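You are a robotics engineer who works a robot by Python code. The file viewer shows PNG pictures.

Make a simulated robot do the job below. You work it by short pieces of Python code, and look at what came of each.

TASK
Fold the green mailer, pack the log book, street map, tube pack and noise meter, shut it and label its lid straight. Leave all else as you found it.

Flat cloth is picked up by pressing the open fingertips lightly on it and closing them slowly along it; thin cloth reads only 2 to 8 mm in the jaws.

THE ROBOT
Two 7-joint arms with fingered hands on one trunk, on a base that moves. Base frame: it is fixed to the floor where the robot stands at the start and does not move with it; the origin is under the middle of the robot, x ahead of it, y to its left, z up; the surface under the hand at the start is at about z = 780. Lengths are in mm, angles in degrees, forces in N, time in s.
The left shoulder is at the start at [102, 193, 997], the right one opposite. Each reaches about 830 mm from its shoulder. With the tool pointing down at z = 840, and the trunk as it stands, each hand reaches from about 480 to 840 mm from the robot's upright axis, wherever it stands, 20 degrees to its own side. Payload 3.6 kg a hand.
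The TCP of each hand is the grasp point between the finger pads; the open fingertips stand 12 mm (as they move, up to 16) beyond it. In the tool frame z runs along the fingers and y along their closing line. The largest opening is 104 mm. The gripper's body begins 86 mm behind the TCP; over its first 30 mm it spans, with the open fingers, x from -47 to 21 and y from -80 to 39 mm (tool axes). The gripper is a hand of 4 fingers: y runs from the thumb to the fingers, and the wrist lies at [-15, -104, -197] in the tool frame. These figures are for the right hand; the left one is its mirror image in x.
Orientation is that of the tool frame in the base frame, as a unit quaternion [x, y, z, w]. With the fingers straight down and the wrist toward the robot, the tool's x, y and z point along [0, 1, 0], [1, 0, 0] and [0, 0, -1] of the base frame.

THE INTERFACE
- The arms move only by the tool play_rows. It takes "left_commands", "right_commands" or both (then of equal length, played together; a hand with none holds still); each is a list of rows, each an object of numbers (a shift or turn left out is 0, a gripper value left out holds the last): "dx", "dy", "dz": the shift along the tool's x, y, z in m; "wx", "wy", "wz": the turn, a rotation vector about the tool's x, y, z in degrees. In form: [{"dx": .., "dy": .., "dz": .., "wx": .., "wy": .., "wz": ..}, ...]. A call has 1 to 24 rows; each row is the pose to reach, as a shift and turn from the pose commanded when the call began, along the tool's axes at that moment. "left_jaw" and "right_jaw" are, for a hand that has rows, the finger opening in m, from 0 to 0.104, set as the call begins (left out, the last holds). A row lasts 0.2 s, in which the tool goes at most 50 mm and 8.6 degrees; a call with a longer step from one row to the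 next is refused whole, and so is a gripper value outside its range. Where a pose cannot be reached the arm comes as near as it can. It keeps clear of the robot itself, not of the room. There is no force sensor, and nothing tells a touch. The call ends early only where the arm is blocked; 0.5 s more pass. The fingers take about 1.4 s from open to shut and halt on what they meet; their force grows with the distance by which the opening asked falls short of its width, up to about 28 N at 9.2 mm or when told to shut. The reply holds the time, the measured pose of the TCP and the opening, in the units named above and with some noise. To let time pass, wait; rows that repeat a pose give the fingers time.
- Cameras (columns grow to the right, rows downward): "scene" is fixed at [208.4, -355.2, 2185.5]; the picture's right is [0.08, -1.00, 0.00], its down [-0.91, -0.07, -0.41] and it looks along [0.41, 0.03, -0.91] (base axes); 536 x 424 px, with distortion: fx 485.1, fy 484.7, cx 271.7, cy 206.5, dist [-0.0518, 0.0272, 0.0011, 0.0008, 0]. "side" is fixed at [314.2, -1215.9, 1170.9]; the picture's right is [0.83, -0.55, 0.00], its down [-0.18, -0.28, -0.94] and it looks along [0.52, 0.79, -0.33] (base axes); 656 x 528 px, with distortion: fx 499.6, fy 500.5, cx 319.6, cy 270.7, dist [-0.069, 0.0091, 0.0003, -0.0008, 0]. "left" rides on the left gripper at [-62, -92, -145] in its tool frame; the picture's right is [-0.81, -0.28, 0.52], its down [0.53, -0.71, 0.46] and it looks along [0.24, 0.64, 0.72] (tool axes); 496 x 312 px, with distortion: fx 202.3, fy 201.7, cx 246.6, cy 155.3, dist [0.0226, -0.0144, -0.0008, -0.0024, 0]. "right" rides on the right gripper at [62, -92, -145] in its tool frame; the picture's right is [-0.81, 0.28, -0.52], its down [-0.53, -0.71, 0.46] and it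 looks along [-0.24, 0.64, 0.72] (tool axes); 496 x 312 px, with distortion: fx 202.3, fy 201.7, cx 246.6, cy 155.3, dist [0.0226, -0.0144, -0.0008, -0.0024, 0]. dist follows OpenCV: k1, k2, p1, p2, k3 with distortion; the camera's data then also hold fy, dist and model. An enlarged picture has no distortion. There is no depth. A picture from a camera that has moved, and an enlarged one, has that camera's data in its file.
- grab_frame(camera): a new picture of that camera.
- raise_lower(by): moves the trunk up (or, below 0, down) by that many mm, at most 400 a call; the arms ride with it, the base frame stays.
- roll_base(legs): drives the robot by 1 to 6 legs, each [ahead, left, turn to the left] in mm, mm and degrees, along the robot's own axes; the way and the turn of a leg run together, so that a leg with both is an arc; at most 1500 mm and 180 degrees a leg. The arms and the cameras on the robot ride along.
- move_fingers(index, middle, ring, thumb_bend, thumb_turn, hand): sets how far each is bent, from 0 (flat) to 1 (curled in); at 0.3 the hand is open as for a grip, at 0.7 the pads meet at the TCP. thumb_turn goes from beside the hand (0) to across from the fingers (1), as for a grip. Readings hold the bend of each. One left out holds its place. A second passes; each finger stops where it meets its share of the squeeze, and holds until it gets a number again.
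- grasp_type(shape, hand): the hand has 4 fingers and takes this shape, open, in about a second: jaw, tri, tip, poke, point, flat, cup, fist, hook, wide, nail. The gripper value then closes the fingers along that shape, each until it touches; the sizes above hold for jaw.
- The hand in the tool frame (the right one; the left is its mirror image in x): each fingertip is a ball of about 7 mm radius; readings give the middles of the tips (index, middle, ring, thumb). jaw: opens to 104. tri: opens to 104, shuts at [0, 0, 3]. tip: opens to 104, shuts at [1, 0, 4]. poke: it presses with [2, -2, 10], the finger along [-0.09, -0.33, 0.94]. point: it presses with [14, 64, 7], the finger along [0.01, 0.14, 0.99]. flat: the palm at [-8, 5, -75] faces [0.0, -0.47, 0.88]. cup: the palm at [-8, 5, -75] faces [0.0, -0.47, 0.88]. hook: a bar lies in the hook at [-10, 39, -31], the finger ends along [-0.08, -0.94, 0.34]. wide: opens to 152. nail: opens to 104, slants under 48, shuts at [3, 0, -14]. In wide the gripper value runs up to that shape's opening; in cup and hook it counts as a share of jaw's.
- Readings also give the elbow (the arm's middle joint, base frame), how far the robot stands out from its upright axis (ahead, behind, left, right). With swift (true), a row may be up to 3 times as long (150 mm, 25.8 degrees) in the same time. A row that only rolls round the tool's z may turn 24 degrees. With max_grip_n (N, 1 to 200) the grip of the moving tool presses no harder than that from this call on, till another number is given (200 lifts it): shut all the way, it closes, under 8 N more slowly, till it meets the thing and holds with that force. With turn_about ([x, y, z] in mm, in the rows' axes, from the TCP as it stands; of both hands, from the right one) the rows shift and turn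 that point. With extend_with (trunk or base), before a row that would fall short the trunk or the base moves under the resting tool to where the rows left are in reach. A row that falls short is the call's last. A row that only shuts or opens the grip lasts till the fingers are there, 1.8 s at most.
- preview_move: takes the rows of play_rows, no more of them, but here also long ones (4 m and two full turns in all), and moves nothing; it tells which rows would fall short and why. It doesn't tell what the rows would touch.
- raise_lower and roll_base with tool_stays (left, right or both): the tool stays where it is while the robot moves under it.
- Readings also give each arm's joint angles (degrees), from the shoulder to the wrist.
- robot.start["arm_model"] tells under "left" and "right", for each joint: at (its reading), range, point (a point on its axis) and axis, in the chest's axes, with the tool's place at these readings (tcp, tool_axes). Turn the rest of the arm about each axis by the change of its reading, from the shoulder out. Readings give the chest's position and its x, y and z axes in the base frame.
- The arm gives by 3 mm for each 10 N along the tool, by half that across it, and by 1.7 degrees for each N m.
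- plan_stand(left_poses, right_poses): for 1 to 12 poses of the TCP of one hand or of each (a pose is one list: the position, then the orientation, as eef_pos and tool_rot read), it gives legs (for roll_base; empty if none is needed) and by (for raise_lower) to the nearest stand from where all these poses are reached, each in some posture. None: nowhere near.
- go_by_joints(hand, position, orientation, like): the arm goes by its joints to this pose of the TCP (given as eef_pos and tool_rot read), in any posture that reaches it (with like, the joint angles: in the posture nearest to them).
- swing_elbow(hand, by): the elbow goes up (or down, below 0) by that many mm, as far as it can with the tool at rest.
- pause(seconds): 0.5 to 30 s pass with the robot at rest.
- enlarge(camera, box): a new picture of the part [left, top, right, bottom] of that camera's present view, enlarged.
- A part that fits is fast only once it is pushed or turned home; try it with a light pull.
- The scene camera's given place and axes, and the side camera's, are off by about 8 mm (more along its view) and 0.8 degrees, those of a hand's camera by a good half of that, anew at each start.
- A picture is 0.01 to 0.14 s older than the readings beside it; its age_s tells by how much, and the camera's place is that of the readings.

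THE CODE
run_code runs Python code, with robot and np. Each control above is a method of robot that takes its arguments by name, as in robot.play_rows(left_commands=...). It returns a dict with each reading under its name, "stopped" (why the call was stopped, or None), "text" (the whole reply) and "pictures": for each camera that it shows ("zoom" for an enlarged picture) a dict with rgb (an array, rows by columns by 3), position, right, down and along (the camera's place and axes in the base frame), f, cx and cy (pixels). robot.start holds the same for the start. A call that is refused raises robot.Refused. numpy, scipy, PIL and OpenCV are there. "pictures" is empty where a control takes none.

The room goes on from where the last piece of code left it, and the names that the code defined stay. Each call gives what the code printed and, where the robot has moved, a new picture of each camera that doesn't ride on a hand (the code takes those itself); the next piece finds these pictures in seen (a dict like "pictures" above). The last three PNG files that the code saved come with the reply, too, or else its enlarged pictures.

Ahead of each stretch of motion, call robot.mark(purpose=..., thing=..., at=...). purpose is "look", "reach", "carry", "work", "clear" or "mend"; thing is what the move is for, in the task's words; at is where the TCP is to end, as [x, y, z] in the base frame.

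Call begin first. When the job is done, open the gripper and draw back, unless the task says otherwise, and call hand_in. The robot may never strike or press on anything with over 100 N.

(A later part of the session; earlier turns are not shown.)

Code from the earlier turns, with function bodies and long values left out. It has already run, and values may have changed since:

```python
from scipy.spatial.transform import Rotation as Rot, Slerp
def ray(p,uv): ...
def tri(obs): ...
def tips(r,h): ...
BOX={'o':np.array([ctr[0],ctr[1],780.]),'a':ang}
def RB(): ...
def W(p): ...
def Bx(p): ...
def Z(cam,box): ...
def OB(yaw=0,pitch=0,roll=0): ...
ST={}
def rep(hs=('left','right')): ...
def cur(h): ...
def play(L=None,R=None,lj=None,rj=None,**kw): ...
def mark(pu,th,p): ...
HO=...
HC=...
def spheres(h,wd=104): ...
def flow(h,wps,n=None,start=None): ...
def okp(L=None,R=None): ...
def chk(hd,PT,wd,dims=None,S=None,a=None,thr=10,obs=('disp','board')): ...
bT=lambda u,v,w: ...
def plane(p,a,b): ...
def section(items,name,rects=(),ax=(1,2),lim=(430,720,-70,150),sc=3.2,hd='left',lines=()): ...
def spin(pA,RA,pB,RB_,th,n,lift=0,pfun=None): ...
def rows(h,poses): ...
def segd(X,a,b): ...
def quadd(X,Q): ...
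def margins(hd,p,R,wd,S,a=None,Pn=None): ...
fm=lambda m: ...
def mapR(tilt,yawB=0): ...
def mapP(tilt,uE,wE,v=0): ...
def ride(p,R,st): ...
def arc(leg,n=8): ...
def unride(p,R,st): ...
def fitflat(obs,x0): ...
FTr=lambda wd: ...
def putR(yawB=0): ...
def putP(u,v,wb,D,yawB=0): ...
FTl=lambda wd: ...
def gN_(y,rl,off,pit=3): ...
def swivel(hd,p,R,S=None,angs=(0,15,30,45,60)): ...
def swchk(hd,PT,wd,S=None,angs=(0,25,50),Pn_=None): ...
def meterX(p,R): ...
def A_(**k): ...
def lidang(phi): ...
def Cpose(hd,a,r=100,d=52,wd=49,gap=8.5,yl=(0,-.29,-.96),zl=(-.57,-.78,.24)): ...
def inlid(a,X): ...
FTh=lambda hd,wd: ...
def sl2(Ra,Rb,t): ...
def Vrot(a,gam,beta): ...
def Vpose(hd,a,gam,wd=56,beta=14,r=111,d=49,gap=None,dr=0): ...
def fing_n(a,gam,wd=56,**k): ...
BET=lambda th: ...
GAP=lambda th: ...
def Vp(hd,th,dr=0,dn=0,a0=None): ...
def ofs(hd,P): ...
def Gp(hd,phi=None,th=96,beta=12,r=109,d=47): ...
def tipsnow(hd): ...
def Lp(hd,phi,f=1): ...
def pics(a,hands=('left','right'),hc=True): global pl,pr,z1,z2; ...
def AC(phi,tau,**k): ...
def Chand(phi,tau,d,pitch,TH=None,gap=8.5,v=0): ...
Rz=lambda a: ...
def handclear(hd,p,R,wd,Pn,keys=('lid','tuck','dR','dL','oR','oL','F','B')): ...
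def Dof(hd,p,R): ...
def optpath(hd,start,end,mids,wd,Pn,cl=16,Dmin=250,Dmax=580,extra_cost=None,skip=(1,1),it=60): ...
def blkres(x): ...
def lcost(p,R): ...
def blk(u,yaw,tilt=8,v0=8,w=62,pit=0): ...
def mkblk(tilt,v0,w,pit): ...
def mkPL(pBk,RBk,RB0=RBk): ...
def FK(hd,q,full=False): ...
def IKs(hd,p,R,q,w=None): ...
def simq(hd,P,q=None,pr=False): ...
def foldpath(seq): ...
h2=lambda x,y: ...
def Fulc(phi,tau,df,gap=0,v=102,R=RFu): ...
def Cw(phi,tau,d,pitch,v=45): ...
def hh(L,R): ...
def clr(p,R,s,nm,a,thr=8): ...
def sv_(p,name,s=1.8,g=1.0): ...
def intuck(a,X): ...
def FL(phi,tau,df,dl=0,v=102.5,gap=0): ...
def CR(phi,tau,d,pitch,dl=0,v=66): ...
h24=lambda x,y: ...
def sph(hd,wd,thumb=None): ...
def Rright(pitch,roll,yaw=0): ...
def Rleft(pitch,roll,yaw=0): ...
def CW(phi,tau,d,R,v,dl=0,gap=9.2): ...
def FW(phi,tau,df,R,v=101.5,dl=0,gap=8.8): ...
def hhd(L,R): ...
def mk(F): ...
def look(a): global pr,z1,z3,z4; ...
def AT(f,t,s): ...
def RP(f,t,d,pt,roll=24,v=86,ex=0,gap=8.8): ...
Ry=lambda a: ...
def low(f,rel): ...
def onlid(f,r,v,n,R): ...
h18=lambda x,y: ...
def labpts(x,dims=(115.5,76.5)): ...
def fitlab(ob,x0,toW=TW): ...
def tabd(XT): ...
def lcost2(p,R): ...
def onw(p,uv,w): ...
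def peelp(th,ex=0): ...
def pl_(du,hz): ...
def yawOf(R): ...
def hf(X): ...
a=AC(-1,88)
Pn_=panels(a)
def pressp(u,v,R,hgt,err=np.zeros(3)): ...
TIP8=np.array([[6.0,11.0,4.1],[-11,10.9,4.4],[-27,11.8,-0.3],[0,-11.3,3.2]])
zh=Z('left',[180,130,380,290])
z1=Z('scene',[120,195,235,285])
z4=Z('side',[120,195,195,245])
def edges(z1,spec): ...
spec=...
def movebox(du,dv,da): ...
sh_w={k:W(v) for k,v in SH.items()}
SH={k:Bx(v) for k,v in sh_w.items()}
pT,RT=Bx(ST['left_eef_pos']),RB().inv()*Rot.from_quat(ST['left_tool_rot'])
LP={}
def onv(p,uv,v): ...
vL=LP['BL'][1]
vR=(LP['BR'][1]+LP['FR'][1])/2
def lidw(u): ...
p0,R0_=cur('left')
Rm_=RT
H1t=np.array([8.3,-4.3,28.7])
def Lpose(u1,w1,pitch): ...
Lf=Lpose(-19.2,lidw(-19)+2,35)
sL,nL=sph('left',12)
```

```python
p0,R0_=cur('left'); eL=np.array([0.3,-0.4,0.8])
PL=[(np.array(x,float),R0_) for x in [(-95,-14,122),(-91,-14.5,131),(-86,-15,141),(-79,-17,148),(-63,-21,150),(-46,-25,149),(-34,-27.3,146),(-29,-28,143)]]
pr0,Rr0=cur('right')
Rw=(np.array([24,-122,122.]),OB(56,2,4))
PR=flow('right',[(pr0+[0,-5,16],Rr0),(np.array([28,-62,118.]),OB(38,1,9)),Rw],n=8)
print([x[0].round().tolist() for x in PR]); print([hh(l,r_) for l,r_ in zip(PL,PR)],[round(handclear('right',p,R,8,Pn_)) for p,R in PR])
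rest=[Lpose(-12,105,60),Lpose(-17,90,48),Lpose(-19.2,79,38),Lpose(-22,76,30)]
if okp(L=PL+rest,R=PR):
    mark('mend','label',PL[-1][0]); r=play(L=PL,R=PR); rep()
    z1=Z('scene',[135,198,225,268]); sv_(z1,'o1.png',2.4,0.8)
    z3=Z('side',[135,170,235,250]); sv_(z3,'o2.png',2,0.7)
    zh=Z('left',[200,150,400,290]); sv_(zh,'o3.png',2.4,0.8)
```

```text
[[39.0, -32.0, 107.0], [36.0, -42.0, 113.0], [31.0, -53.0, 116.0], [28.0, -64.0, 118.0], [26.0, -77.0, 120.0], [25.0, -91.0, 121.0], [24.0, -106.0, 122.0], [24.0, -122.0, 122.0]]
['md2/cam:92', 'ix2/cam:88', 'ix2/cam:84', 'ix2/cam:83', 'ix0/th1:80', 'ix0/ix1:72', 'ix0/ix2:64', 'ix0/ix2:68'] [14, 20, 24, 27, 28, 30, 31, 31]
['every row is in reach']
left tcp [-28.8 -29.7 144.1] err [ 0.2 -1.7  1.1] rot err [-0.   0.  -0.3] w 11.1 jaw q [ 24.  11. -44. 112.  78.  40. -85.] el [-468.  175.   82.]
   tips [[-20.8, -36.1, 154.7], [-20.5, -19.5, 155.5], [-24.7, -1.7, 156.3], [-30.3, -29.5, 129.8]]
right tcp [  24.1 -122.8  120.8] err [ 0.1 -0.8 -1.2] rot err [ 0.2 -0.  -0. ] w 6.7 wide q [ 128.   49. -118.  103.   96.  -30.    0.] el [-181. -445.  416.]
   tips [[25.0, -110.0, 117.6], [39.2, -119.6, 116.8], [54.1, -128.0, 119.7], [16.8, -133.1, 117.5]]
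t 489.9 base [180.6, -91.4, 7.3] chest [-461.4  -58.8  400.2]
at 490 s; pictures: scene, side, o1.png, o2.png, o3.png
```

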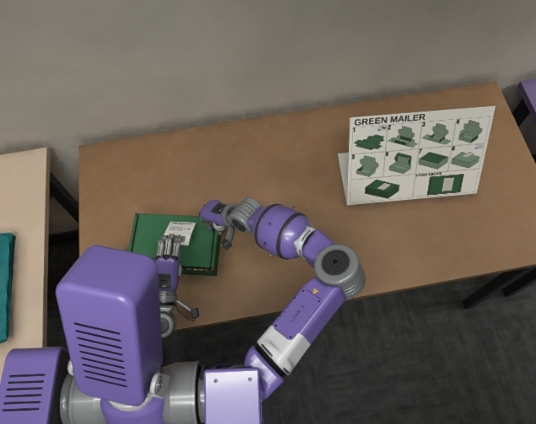

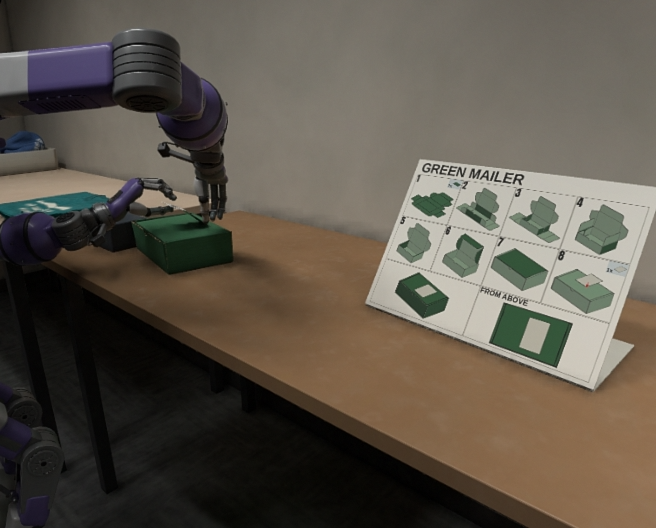

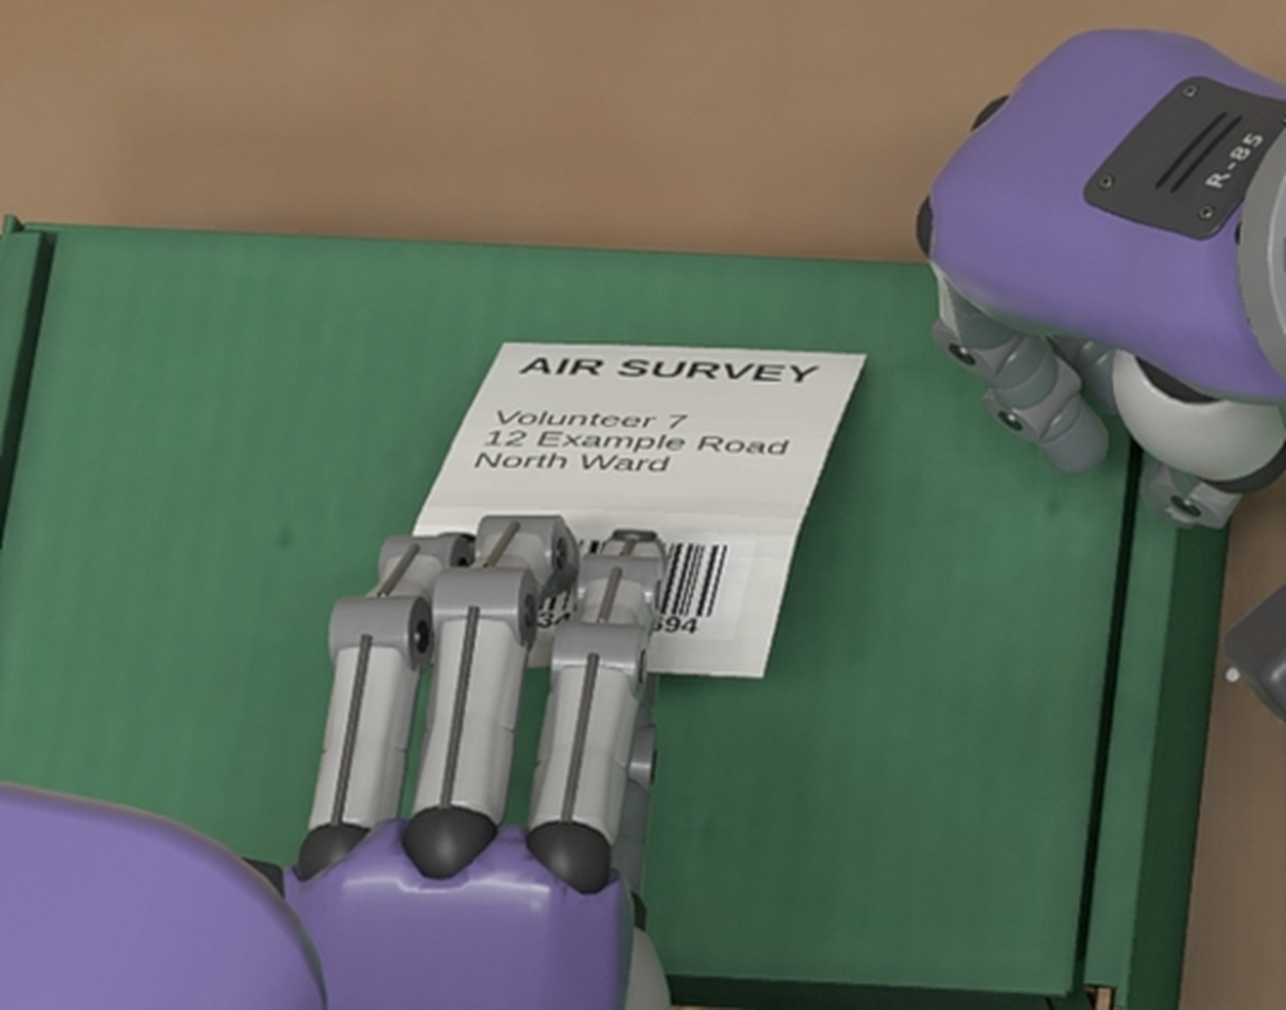

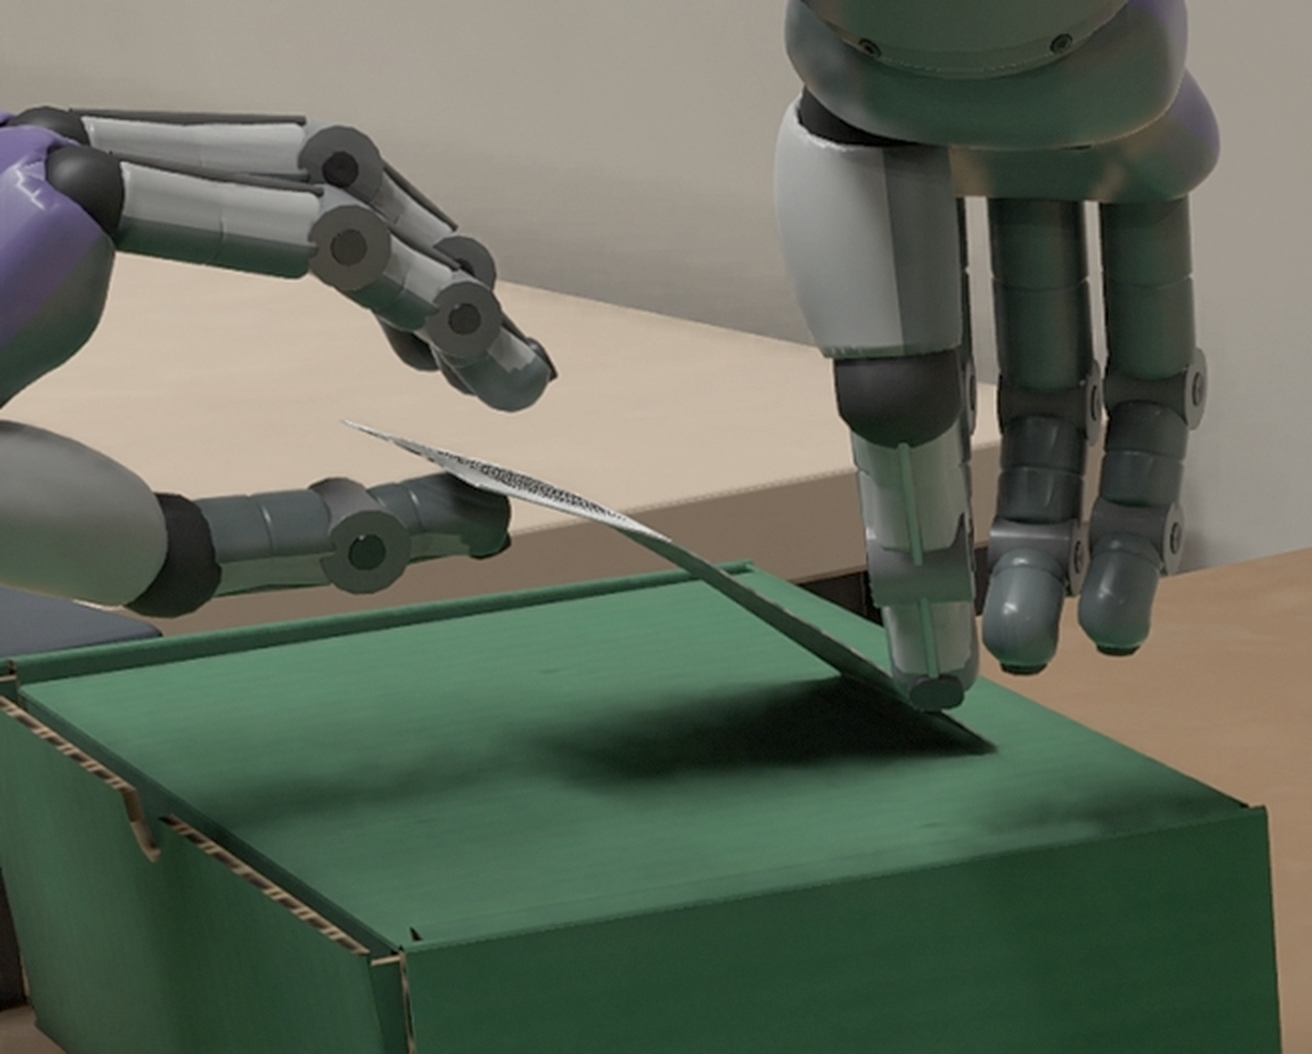

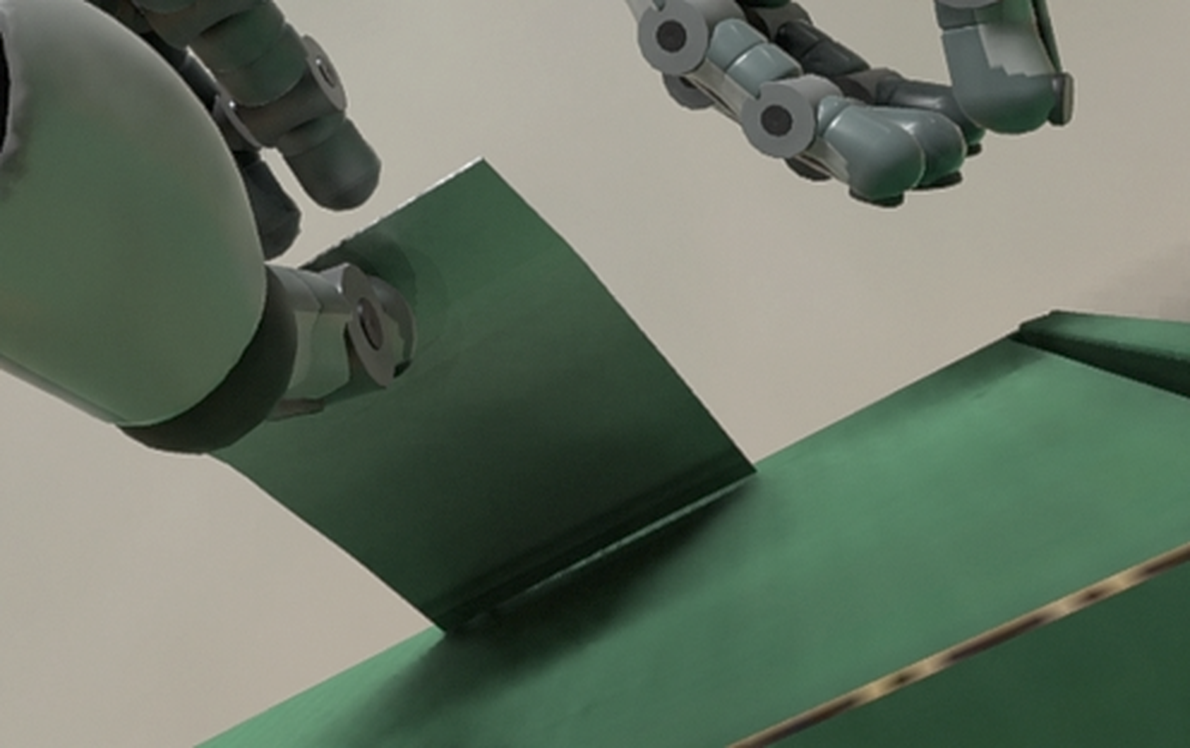

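```python
pT,RT=Bx(ST['left_eef_pos']),RB().inv()*Rot.from_quat(ST['left_tool_rot'])
for k,ob in [('BR',[(z1,h24(867,354)),(z3,h2(999,749)),(zh,h24(757,471))]),('BL',[(z1,h24(503,343)),(zh,h24(447,634))]),('FR',[(z1,h24(763,678)),(zh,h24(483,158))])]:
    X,e=tri(ob); LP[k]=Bx(X); print(k,LP[k].round(1),e,RT.inv().apply(LP[k]-pT).round(1))
d=LP['BL']-LP['BR']; print('far edge yaw',np.degrees(np.arctan2(-d[0],d[1])),'roll',np.degrees(np.arctan2(d[2],d[1])),(LP['BL']+LP['BR'])/2)
d=LP['BR']-LP['FR']; print('side yaw',np.degrees(np.arctan2(d[1],d[0])))
for k,uv,v_ in[('FL',(341,420),LP['BL'][1]),('H1R',(668,538),LP['BR'][1])]:
    LP[k]=onv(z3,h2(*uv),v_); print(k,LP[k].round(1),'tool',RT.inv().apply(LP[k]-pT).round(1))
edges(z1,[('back',[(60,227),(920,265)],79)])
```

```text
BR [ 58.2 -59.9  79.7] [1.2, 1.0, 1.3] [-30.5 -33.9 102.7]
BL [57.6 16.3 79.5] [1.3, 1.3] [ 45.7 -35.5 102.1]
FR [-36.9 -60.2 142.7] [0.7, 0.7] [-30.5  -3.3  -7.2]
far edge yaw 0.3952521723964088 roll -0.14336873973391612 [ 57.9 -21.8  79.6]
side yaw 0.1322037942932494
FL [-36.2  16.3 140.2] tool [45.9 -6.8 -5.9]
H1R [ -2.7 -59.9 127.2] tool [-30.3  -7.5  30.1]
back [[79.4, 114.7, 79.0], [79.1, -67.3, 79.0]] -0.09
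at 490 s; pictures: none, as the robot has not moved
```

```python
p0,R0_=cur('left'); Rm_=RT; At=np.array([0,-4.7,3.5]); eL=np.array([0.2,-1.0,0.8])
def Lanc(u,hgt,pitch,v=-28.6):
    dR=Rot.from_euler('y',72-pitch,degrees=True); return np.array([u,v,lidw(-25)+hgt])-(dR*Rm_).apply(At)-eL,dR*R0_
print(pT+RT.apply(At),lidw(-25))
PL=[Lanc(*x) for x in [(-30.3,55.5,68),(-33.9,49,63),(-36,41,56),(-37.2,32.5,49),(-37.5,25,43),(-38.3,20.5,39.5),(-38.8,18.8,38)]]
sL,nL=sph('left',12); sR,nR=spheres('right',130)
TIPW=np.array([[6,71,-2.],[-11,72,-1.],[-28,72,-5.],[0,-72,-3]])
def pressw(u,v,R,hgt,err=np.zeros(3)):
    off=R.apply(TIPW); return np.array([u,v,lidw(u)+7.3+hgt])-off[1]-err,R
RW=OB(80,14,4)
hov=pressw(25,-21,RW,16); print(hov[0],(hov[0]+RW.apply(TIPW)).round(1))
PR=flow('right',[(np.array([12,-112,112.]),OB(68,8,4)),hov],n=7)
print([hh(l,r_) for l,r_ in zip(PL,PR)],[round(handclear('right',p,R,130,Pn_)) for p,R in PR],[round(handclear('left',p,R,12,Pn_),1) for p,R in PL])
pin=pressw(25,-21,RW,-5); print(hh(PL[-1],pin),clr(*pin,sR,nR,a,20))
for pt in (28,20,12): print(pt,hh(Lanc(-42,15,pt),pin),clr(*Lanc(-42,15,pt),sL,nL,a,12))
okp(L=PL+[Lanc(-40,16,30),Lanc(-42,15,22),Lanc(-44,14,14)],R=PR+[pin])
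simq('left',PL+[Lanc(-40,16,30),Lanc(-42,15,22),Lanc(-44,14,14)],pr=True); simq('right',PR+[pin],pr=True)
```

```text
[-27.  -29.7 138.5] 76.70056353948571
[  2.  -87.8  83.4] [[   8.1  -19.5  102.9]
 [  25.   -21.   101. ]
 [  41.9  -24.7  103.8]
 [ -10.  -157.4   68.9]]
['ix0/ix1:62', 'ix0/ix1:56', 'ix0/ix0:48', 'ix0/ix0:40', 'ix1/ix0:31', 'ix1/ix1:22', 'ix1/ix1:15'] [40, 40, 38, 36, 31, 25, 17] [np.float64(38.4), np.float64(32.3), np.float64(24.8), np.float64(16.9), np.float64(10.0), np.float64(5.9), np.float64(4.4)]
ix0/ix1:15 lid/ix:-3.0 lid/md:-4.5 lid/rg:-3.4 oR/th:13.2 sR/th:13.2 iR/th:19.6
28 ix1/ix1:14 lid/th:3.4
20 ix1/ix1:11 lid/th:4.6
12 ix1/ix1:7 lid/th:5.9 lid/ix:10.0 lid/md:10.1
['every row is in reach']
[-32. -28. 137.] [ 21.   9. -42. 114.  84.  37. -92.] [-481.  164.   79.] 376
[-35. -28. 131.] [  18.    7.  -40.  117.   94.   34. -104.] [-493.  150.   79.] 364
[-36. -28. 123.] [  17.    4.  -37.  120.  111.   34. -122.] [-500.  134.   80.] 350
[-37. -28. 114.] [  19.    3.  -38.  123.  125.   41. -134.] [-490.  133.   79.] 340
[-37. -28. 107.] [  21.    3.  -38.  124.  134.   48. -141.] [-476.  134.   78.] 335
[-37. -28. 102.] [  23.    3.  -38.  124.  138.   52. -144.] [-468.  133.   78.] 332
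[-37. -28. 100.] [  23.    3.  -38.  125.  140.   54. -145.] [-465.  132.   77.] 332
[-38. -28.  97.] [  27.    1.  -37.  125.  148.   65. -152.] [-443.  124.   78.] 328
[-39. -28.  96.] [  31.   -2.  -36.  125.  154.   75. -157.] [-419.  110.   81.] 328
[-40. -28.  94.] [  35.   -5.  -33.  124.  159.   85. -161.] [-395.   96.   87.] 336
[  20. -120.  121.] [ 126.   50. -116.  103.  100.  -29.   -7.] [-184. -448.  409.] 419
[  17. -118.  118.] [ 123.   50. -114.  102.  105.  -29.  -16.] [-186. -451.  400.] 421
[  14. -114.  114.] [ 120.   51. -111.  101.  109.  -29.  -24.] [-187. -452.  390.] 425
[  10. -110.  110.] [ 117.   51. -108.  100.  114.  -30.  -32.] [-188. -453.  378.] 429
[   7. -104.  103.] [ 113.   51. -105.   98.  118.  -32.  -40.] [-187. -451.  365.] 436
[  5. -96.  94.] [ 109.   50. -101.   96.  122.  -33.  -48.] [-186. -447.  352.] 444
[  2. -88.  83.] [105.  48. -98.  94. 125. -35. -55.] [-184. -440.  337.] 453
[  2. -88.  62.] [103.  47. -98.  92. 126. -34. -58.] [-183. -436.  325.] 460
at 490 s; pictures: scene, side
```

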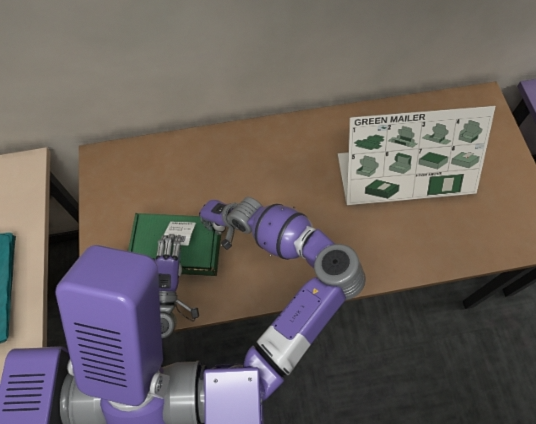

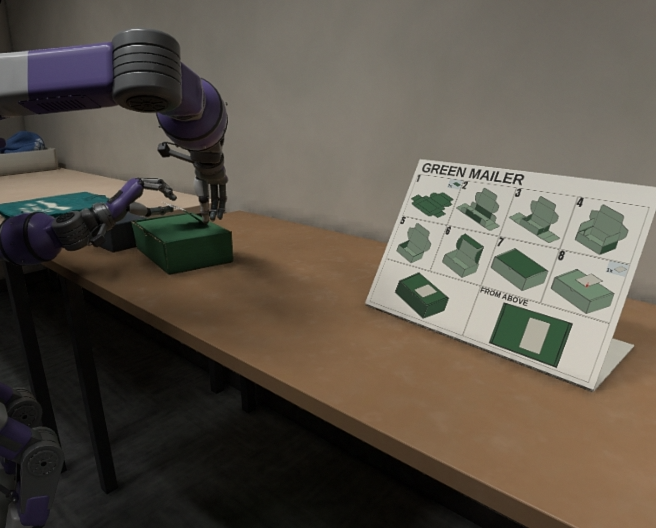

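```python
PL=[Lanc(*x,v=-29.2) for x in [(-30.3,55.5,68),(-33.9,49,63),(-36,41,56),(-37.2,32.5,49),(-37.5,25,43),(-38.3,20.8,39.5),(-38.8,19.2,38)]]
if okp(L=PL,R=PR):
    mark('mend','label',PL[-1][0]); r=play(L=PL,R=PR,rj=130); rep(); print(ST['right_fingertips'],ST['left_fingertips'])
    z1=Z('scene',[135,198,225,268]); sv_(z1,'o1.png',2.4,0.8)
    z3=Z('side',[140,185,225,255]); sv_(z3,'o2.png',2,0.7)
    zr=Z('right',[60,30,320,210]); sv_(zr,'o3.png',2.4,0.8)
```

```text
['every row is in reach']
left tcp [-37.4 -28.1 101.8] err [0.1 0.2 1. ] rot err [ 0.2 -0.1 -0. ] w 12.1 jaw q [  33.   13.  -48.  124.  139.   64. -132.] el [-423.  189.   84.]
   tips [[-24.7, -34.4, 106.1], [-24.2, -17.8, 106.7], [-27.3, -0.1, 109.8], [-48.0, -27.5, 90.1]]
right tcp [  2.3 -86.7  81.4] err [ 0.3  1.2 -2. ] rot err [-0.2  0.1  0.3] w 129.7 wide q [105.  48. -98.  94. 124. -35. -55.] el [-185. -440.  335.]
   tips [[8.1, -18.2, 104.7], [26.1, -20.4, 101.7], [42.6, -23.7, 104.4], [-9.1, -156.9, 69.9]]
t 492.0 base [180.5, -91.5, 7.3] chest [-461.6  -59.   400.5]
[[6.3, 72.0, -5.9], [-11.9, 72.2, -4.1], [-28.5, 72.4, -8.0], [-0.2, -71.8, -5.8]] [[-6.1, 12.7, 4.4], [10.5, 13.2, 4.4], [28.2, 12.4, 0.1], [0.3, -15.6, 2.6]]
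at 492 s; pictures: scene, side, o1.png, o2.png, o3.png
```

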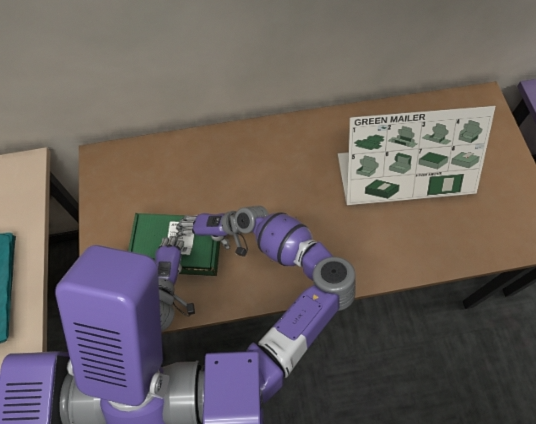

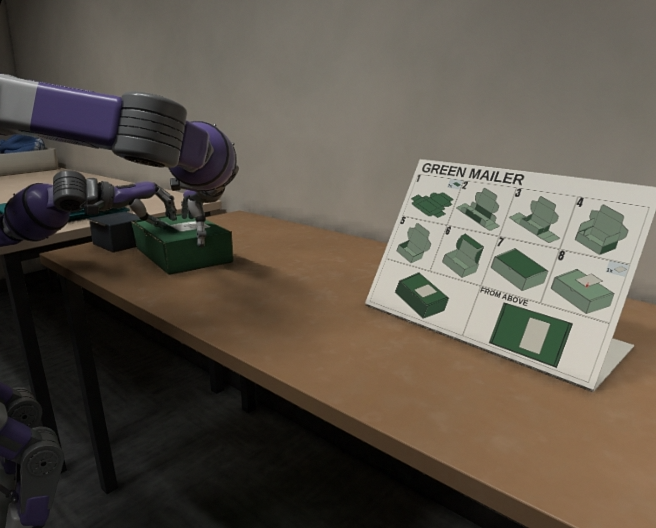

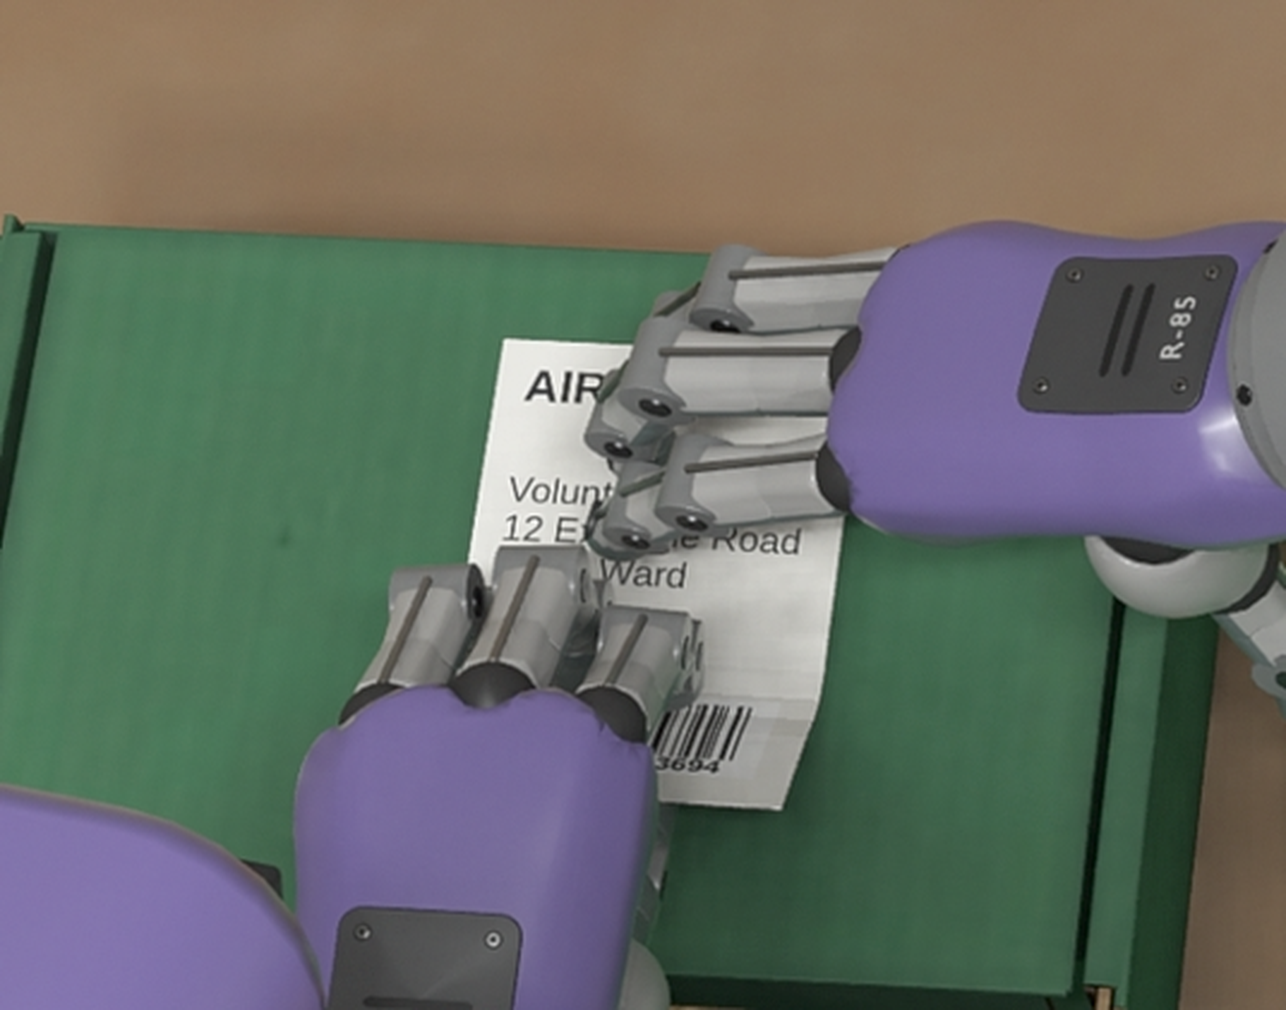

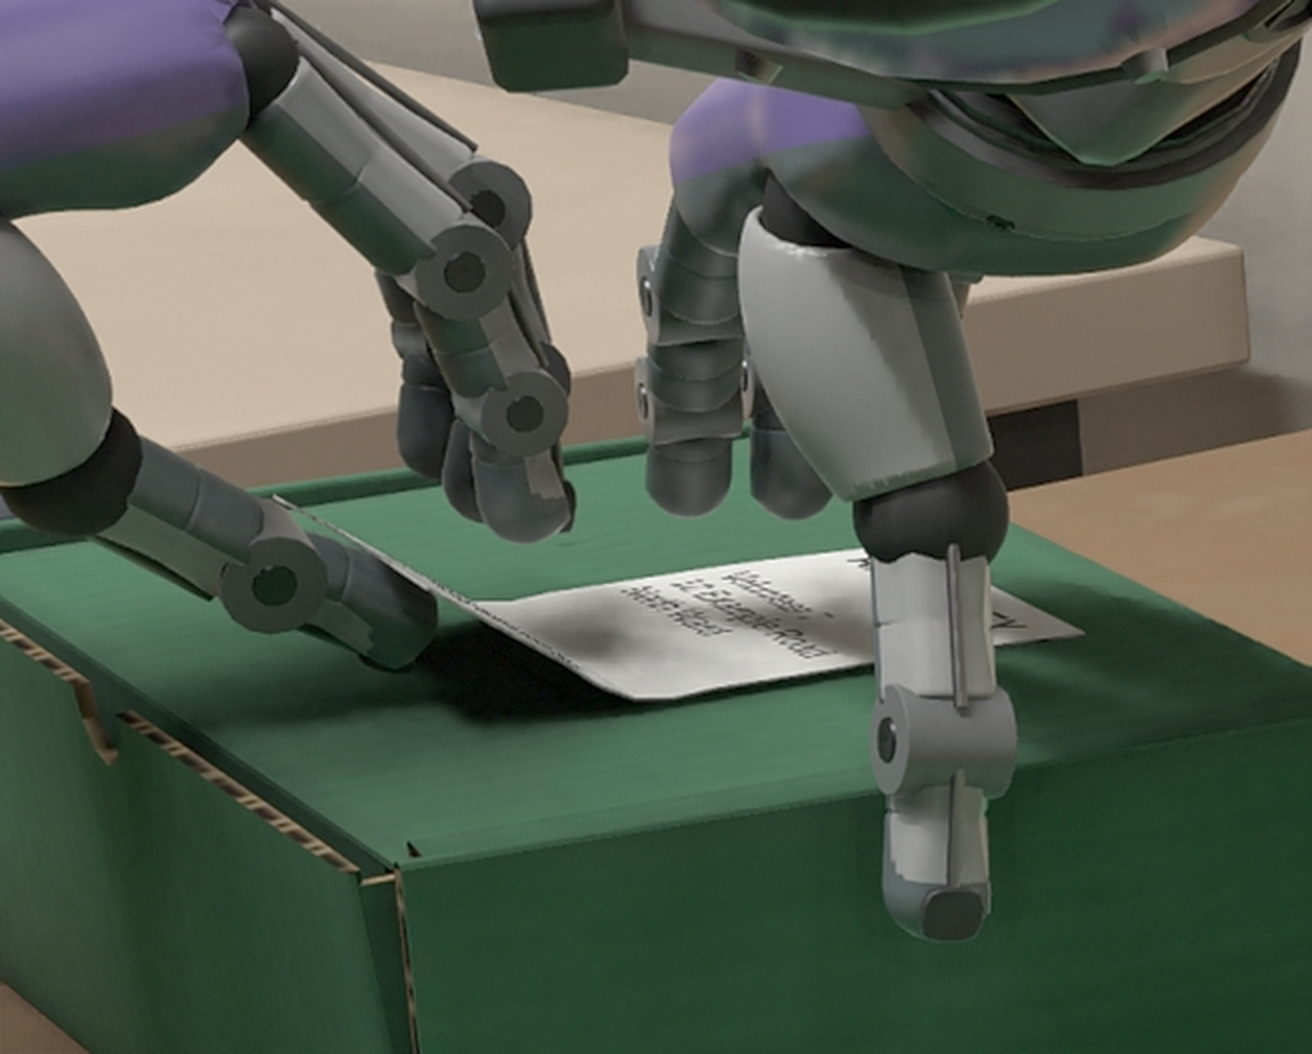

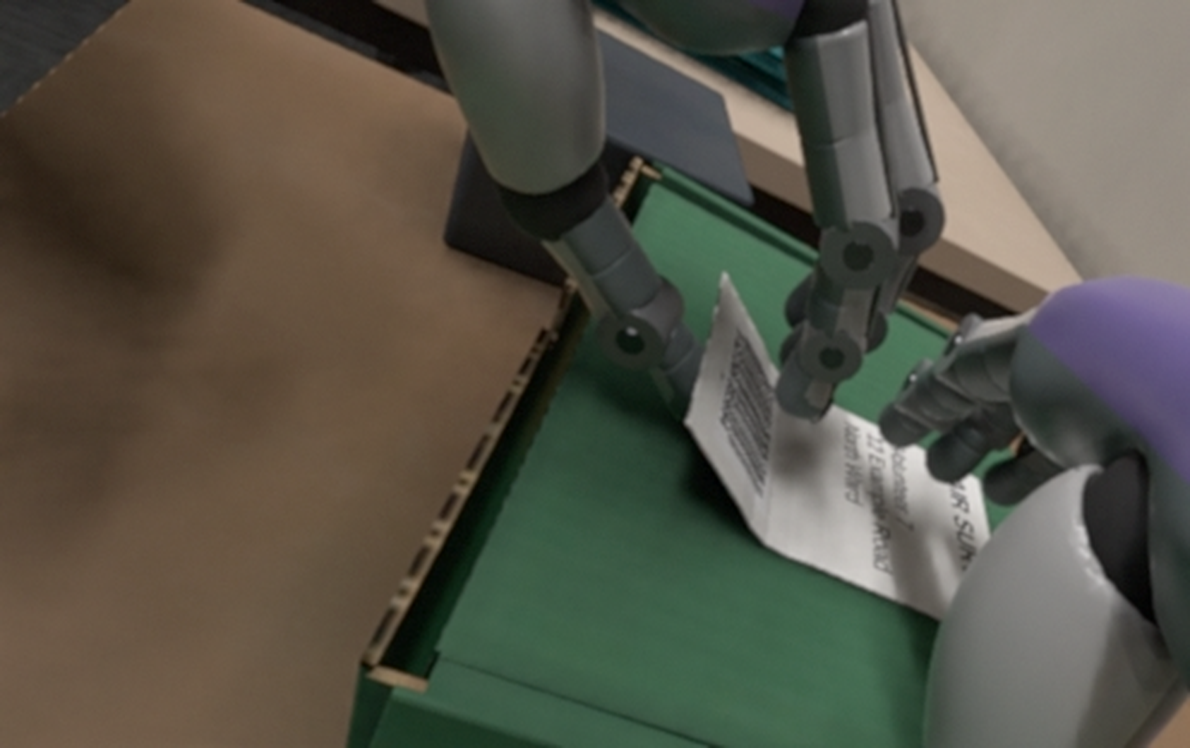

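```python
edges(z1,[('left',[(504,338),(469,560)],79),('right',[(843,517),(823,670)],78),('far',[(504,338),(628,344)],79),('back',[(60,227),(700,254)],79)])
FR=tri([(z1,h24(782,809)),(zr,h24(685,423))]); print(Bx(FR[0]).round(1),FR[1])
H1=tri([(z1,h24(817,715)),(zr,h24(762,541)),(z3,h2(638,699))]); print(Bx(H1[0]).round(1),H1[1])
print(onv(z3,h2(1085,634),-59).round(1))
zs=Z('scene',[160,215,200,260]); sv_(zs,'o1.png',2.4,0.8)
```

```text
left [[58.5, 17.6, 79.0], [8.9, 17.9, 79.0]] -0.3
right [[22.3, -57.7, 78.0], [-11.3, -57.6, 78.0]] -0.15
far [[58.5, 17.6, 79.0], [58.4, -8.5, 79.0]] -0.32
back [[79.4, 114.7, 79.0], [79.5, -20.9, 79.0]] 0.04
[-50.1 -57.9 101.1] [0.8, 0.8]
[-19.7 -57.8  78.4] [1.4, 0.8, 2.1]
[ 57.9 -59.   78.2]
at 492 s; pictures: o1.png
```

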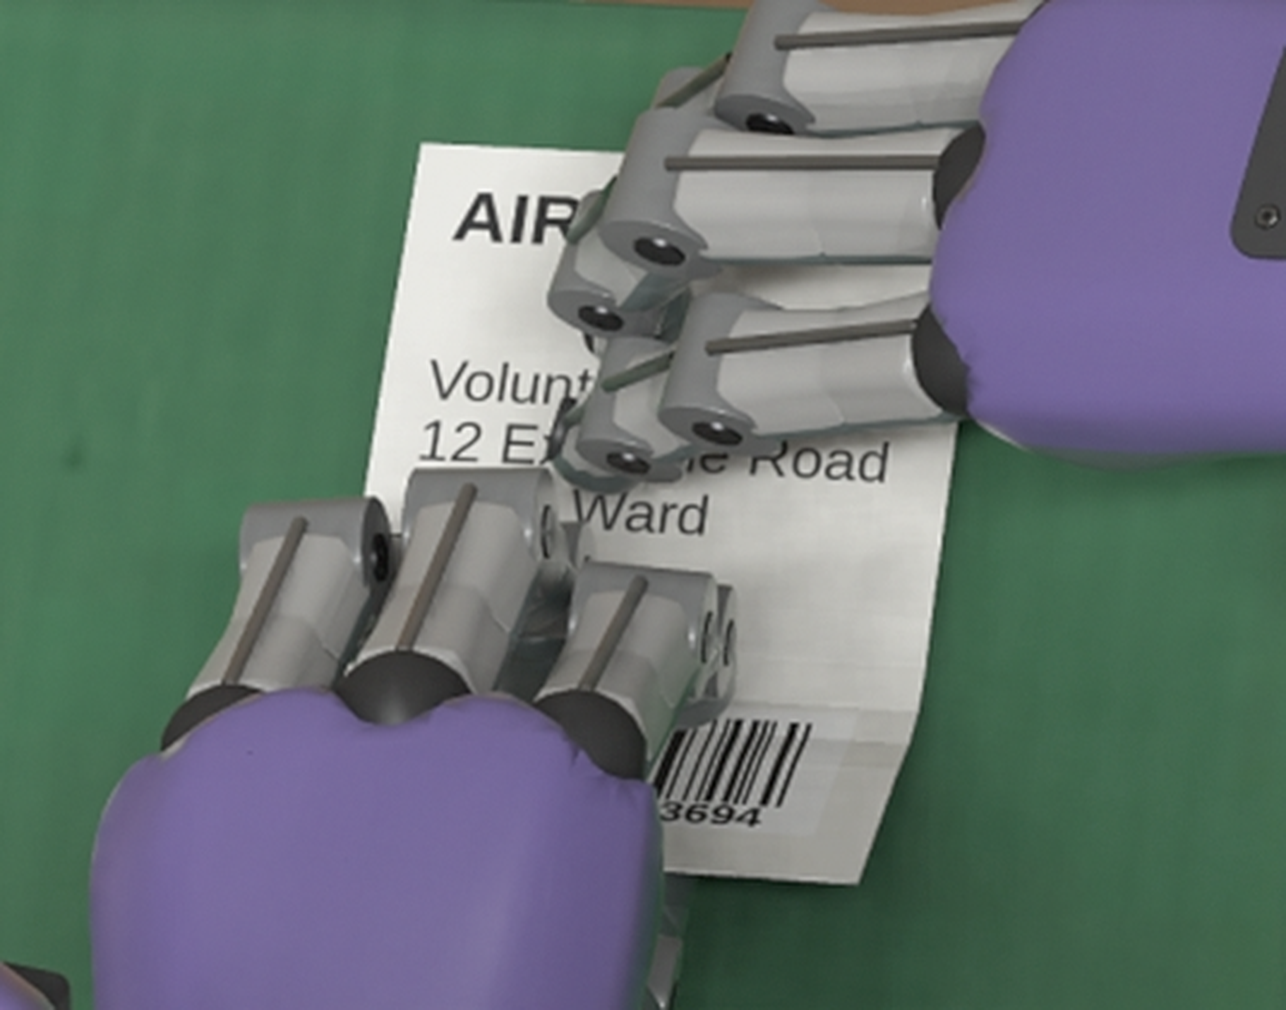

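```python
TIPW=np.array([[6.3,72,-5.9],[-11.5,72.2,-4.3],[-28.4,72.4,-8.0],[0,-71.8,-5.8]])
eR=np.array([0.3,1.0,-1.5]); RW=OB(80,14,2)
def pw(u,v,hg,R=None): return pressw(u,v+0.3*min(0,hg),R or RW,hg,eR)
PR=[pw(25,-20,hg) for hg in (9,3,-1,-4.5,-7.5,-9)]
print((PR[-1][0]+RW.apply(TIPW)).round(1))
mark('work','label',PR[-1][0]); r=play(R=PR); rep(); print(ST['right_fingertips'],ST['left_fingertips'])
z1=Z('scene',[135,198,225,268]); sv_(z1,'o1.png',2.4,0.8)
z3=Z('side',[140,185,225,255]); sv_(z3,'o2.png',2,0.7)
zr=Z('right',[120,30,320,170]); sv_(zr,'o3.png',2.4,0.8)
```

```text
[[   7.1  -21.3   79.7]
 [  24.7  -23.7   77.5]
 [  41.4  -27.2   80.6]
 [ -10.9 -159.8   44.6]]
left tcp [-37.8 -28.4 101.9] err [-0.3 -0.2  1.1] rot err [ 0.2 -0.1 -0. ] w 11.3 jaw q [  33.   13.  -48.  124.  139.   64. -132.] el [-420.  185.   86.]
   tips [[-25.2, -34.7, 106.2], [-24.6, -18.2, 106.8], [-27.7, -0.5, 109.9], [-47.1, -29.3, 89.8]]
right tcp [  0.  -90.   58.5] err [-1.2 -0.3  2.2] rot err [ 0.9 -0.4 -0. ] w 131.7 wide q [101.  48. -97.  93. 123. -32. -58.] el [-187. -440.  321.]
   tips [[6.7, -21.2, 83.7], [23.2, -22.6, 82.1], [40.1, -27.9, 84.1], [-12.1, -160.8, 44.8]]
t 493.8 base [180.5, -91.5, 7.3] chest [-461.2  -56.7  401. ]
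[[5.5, 73.1, -6.4], [-11.0, 74.1, -5.0], [-28.5, 72.4, -8.0], [-0.1, -72.9, -5.3]] [[-6.1, 12.7, 4.4], [10.5, 13.2, 4.4], [28.2, 12.4, 0.1], [-1.1, -14.8, 3.8]]
at 494 s; pictures: scene, side, o1.png, o2.png, o3.png
```

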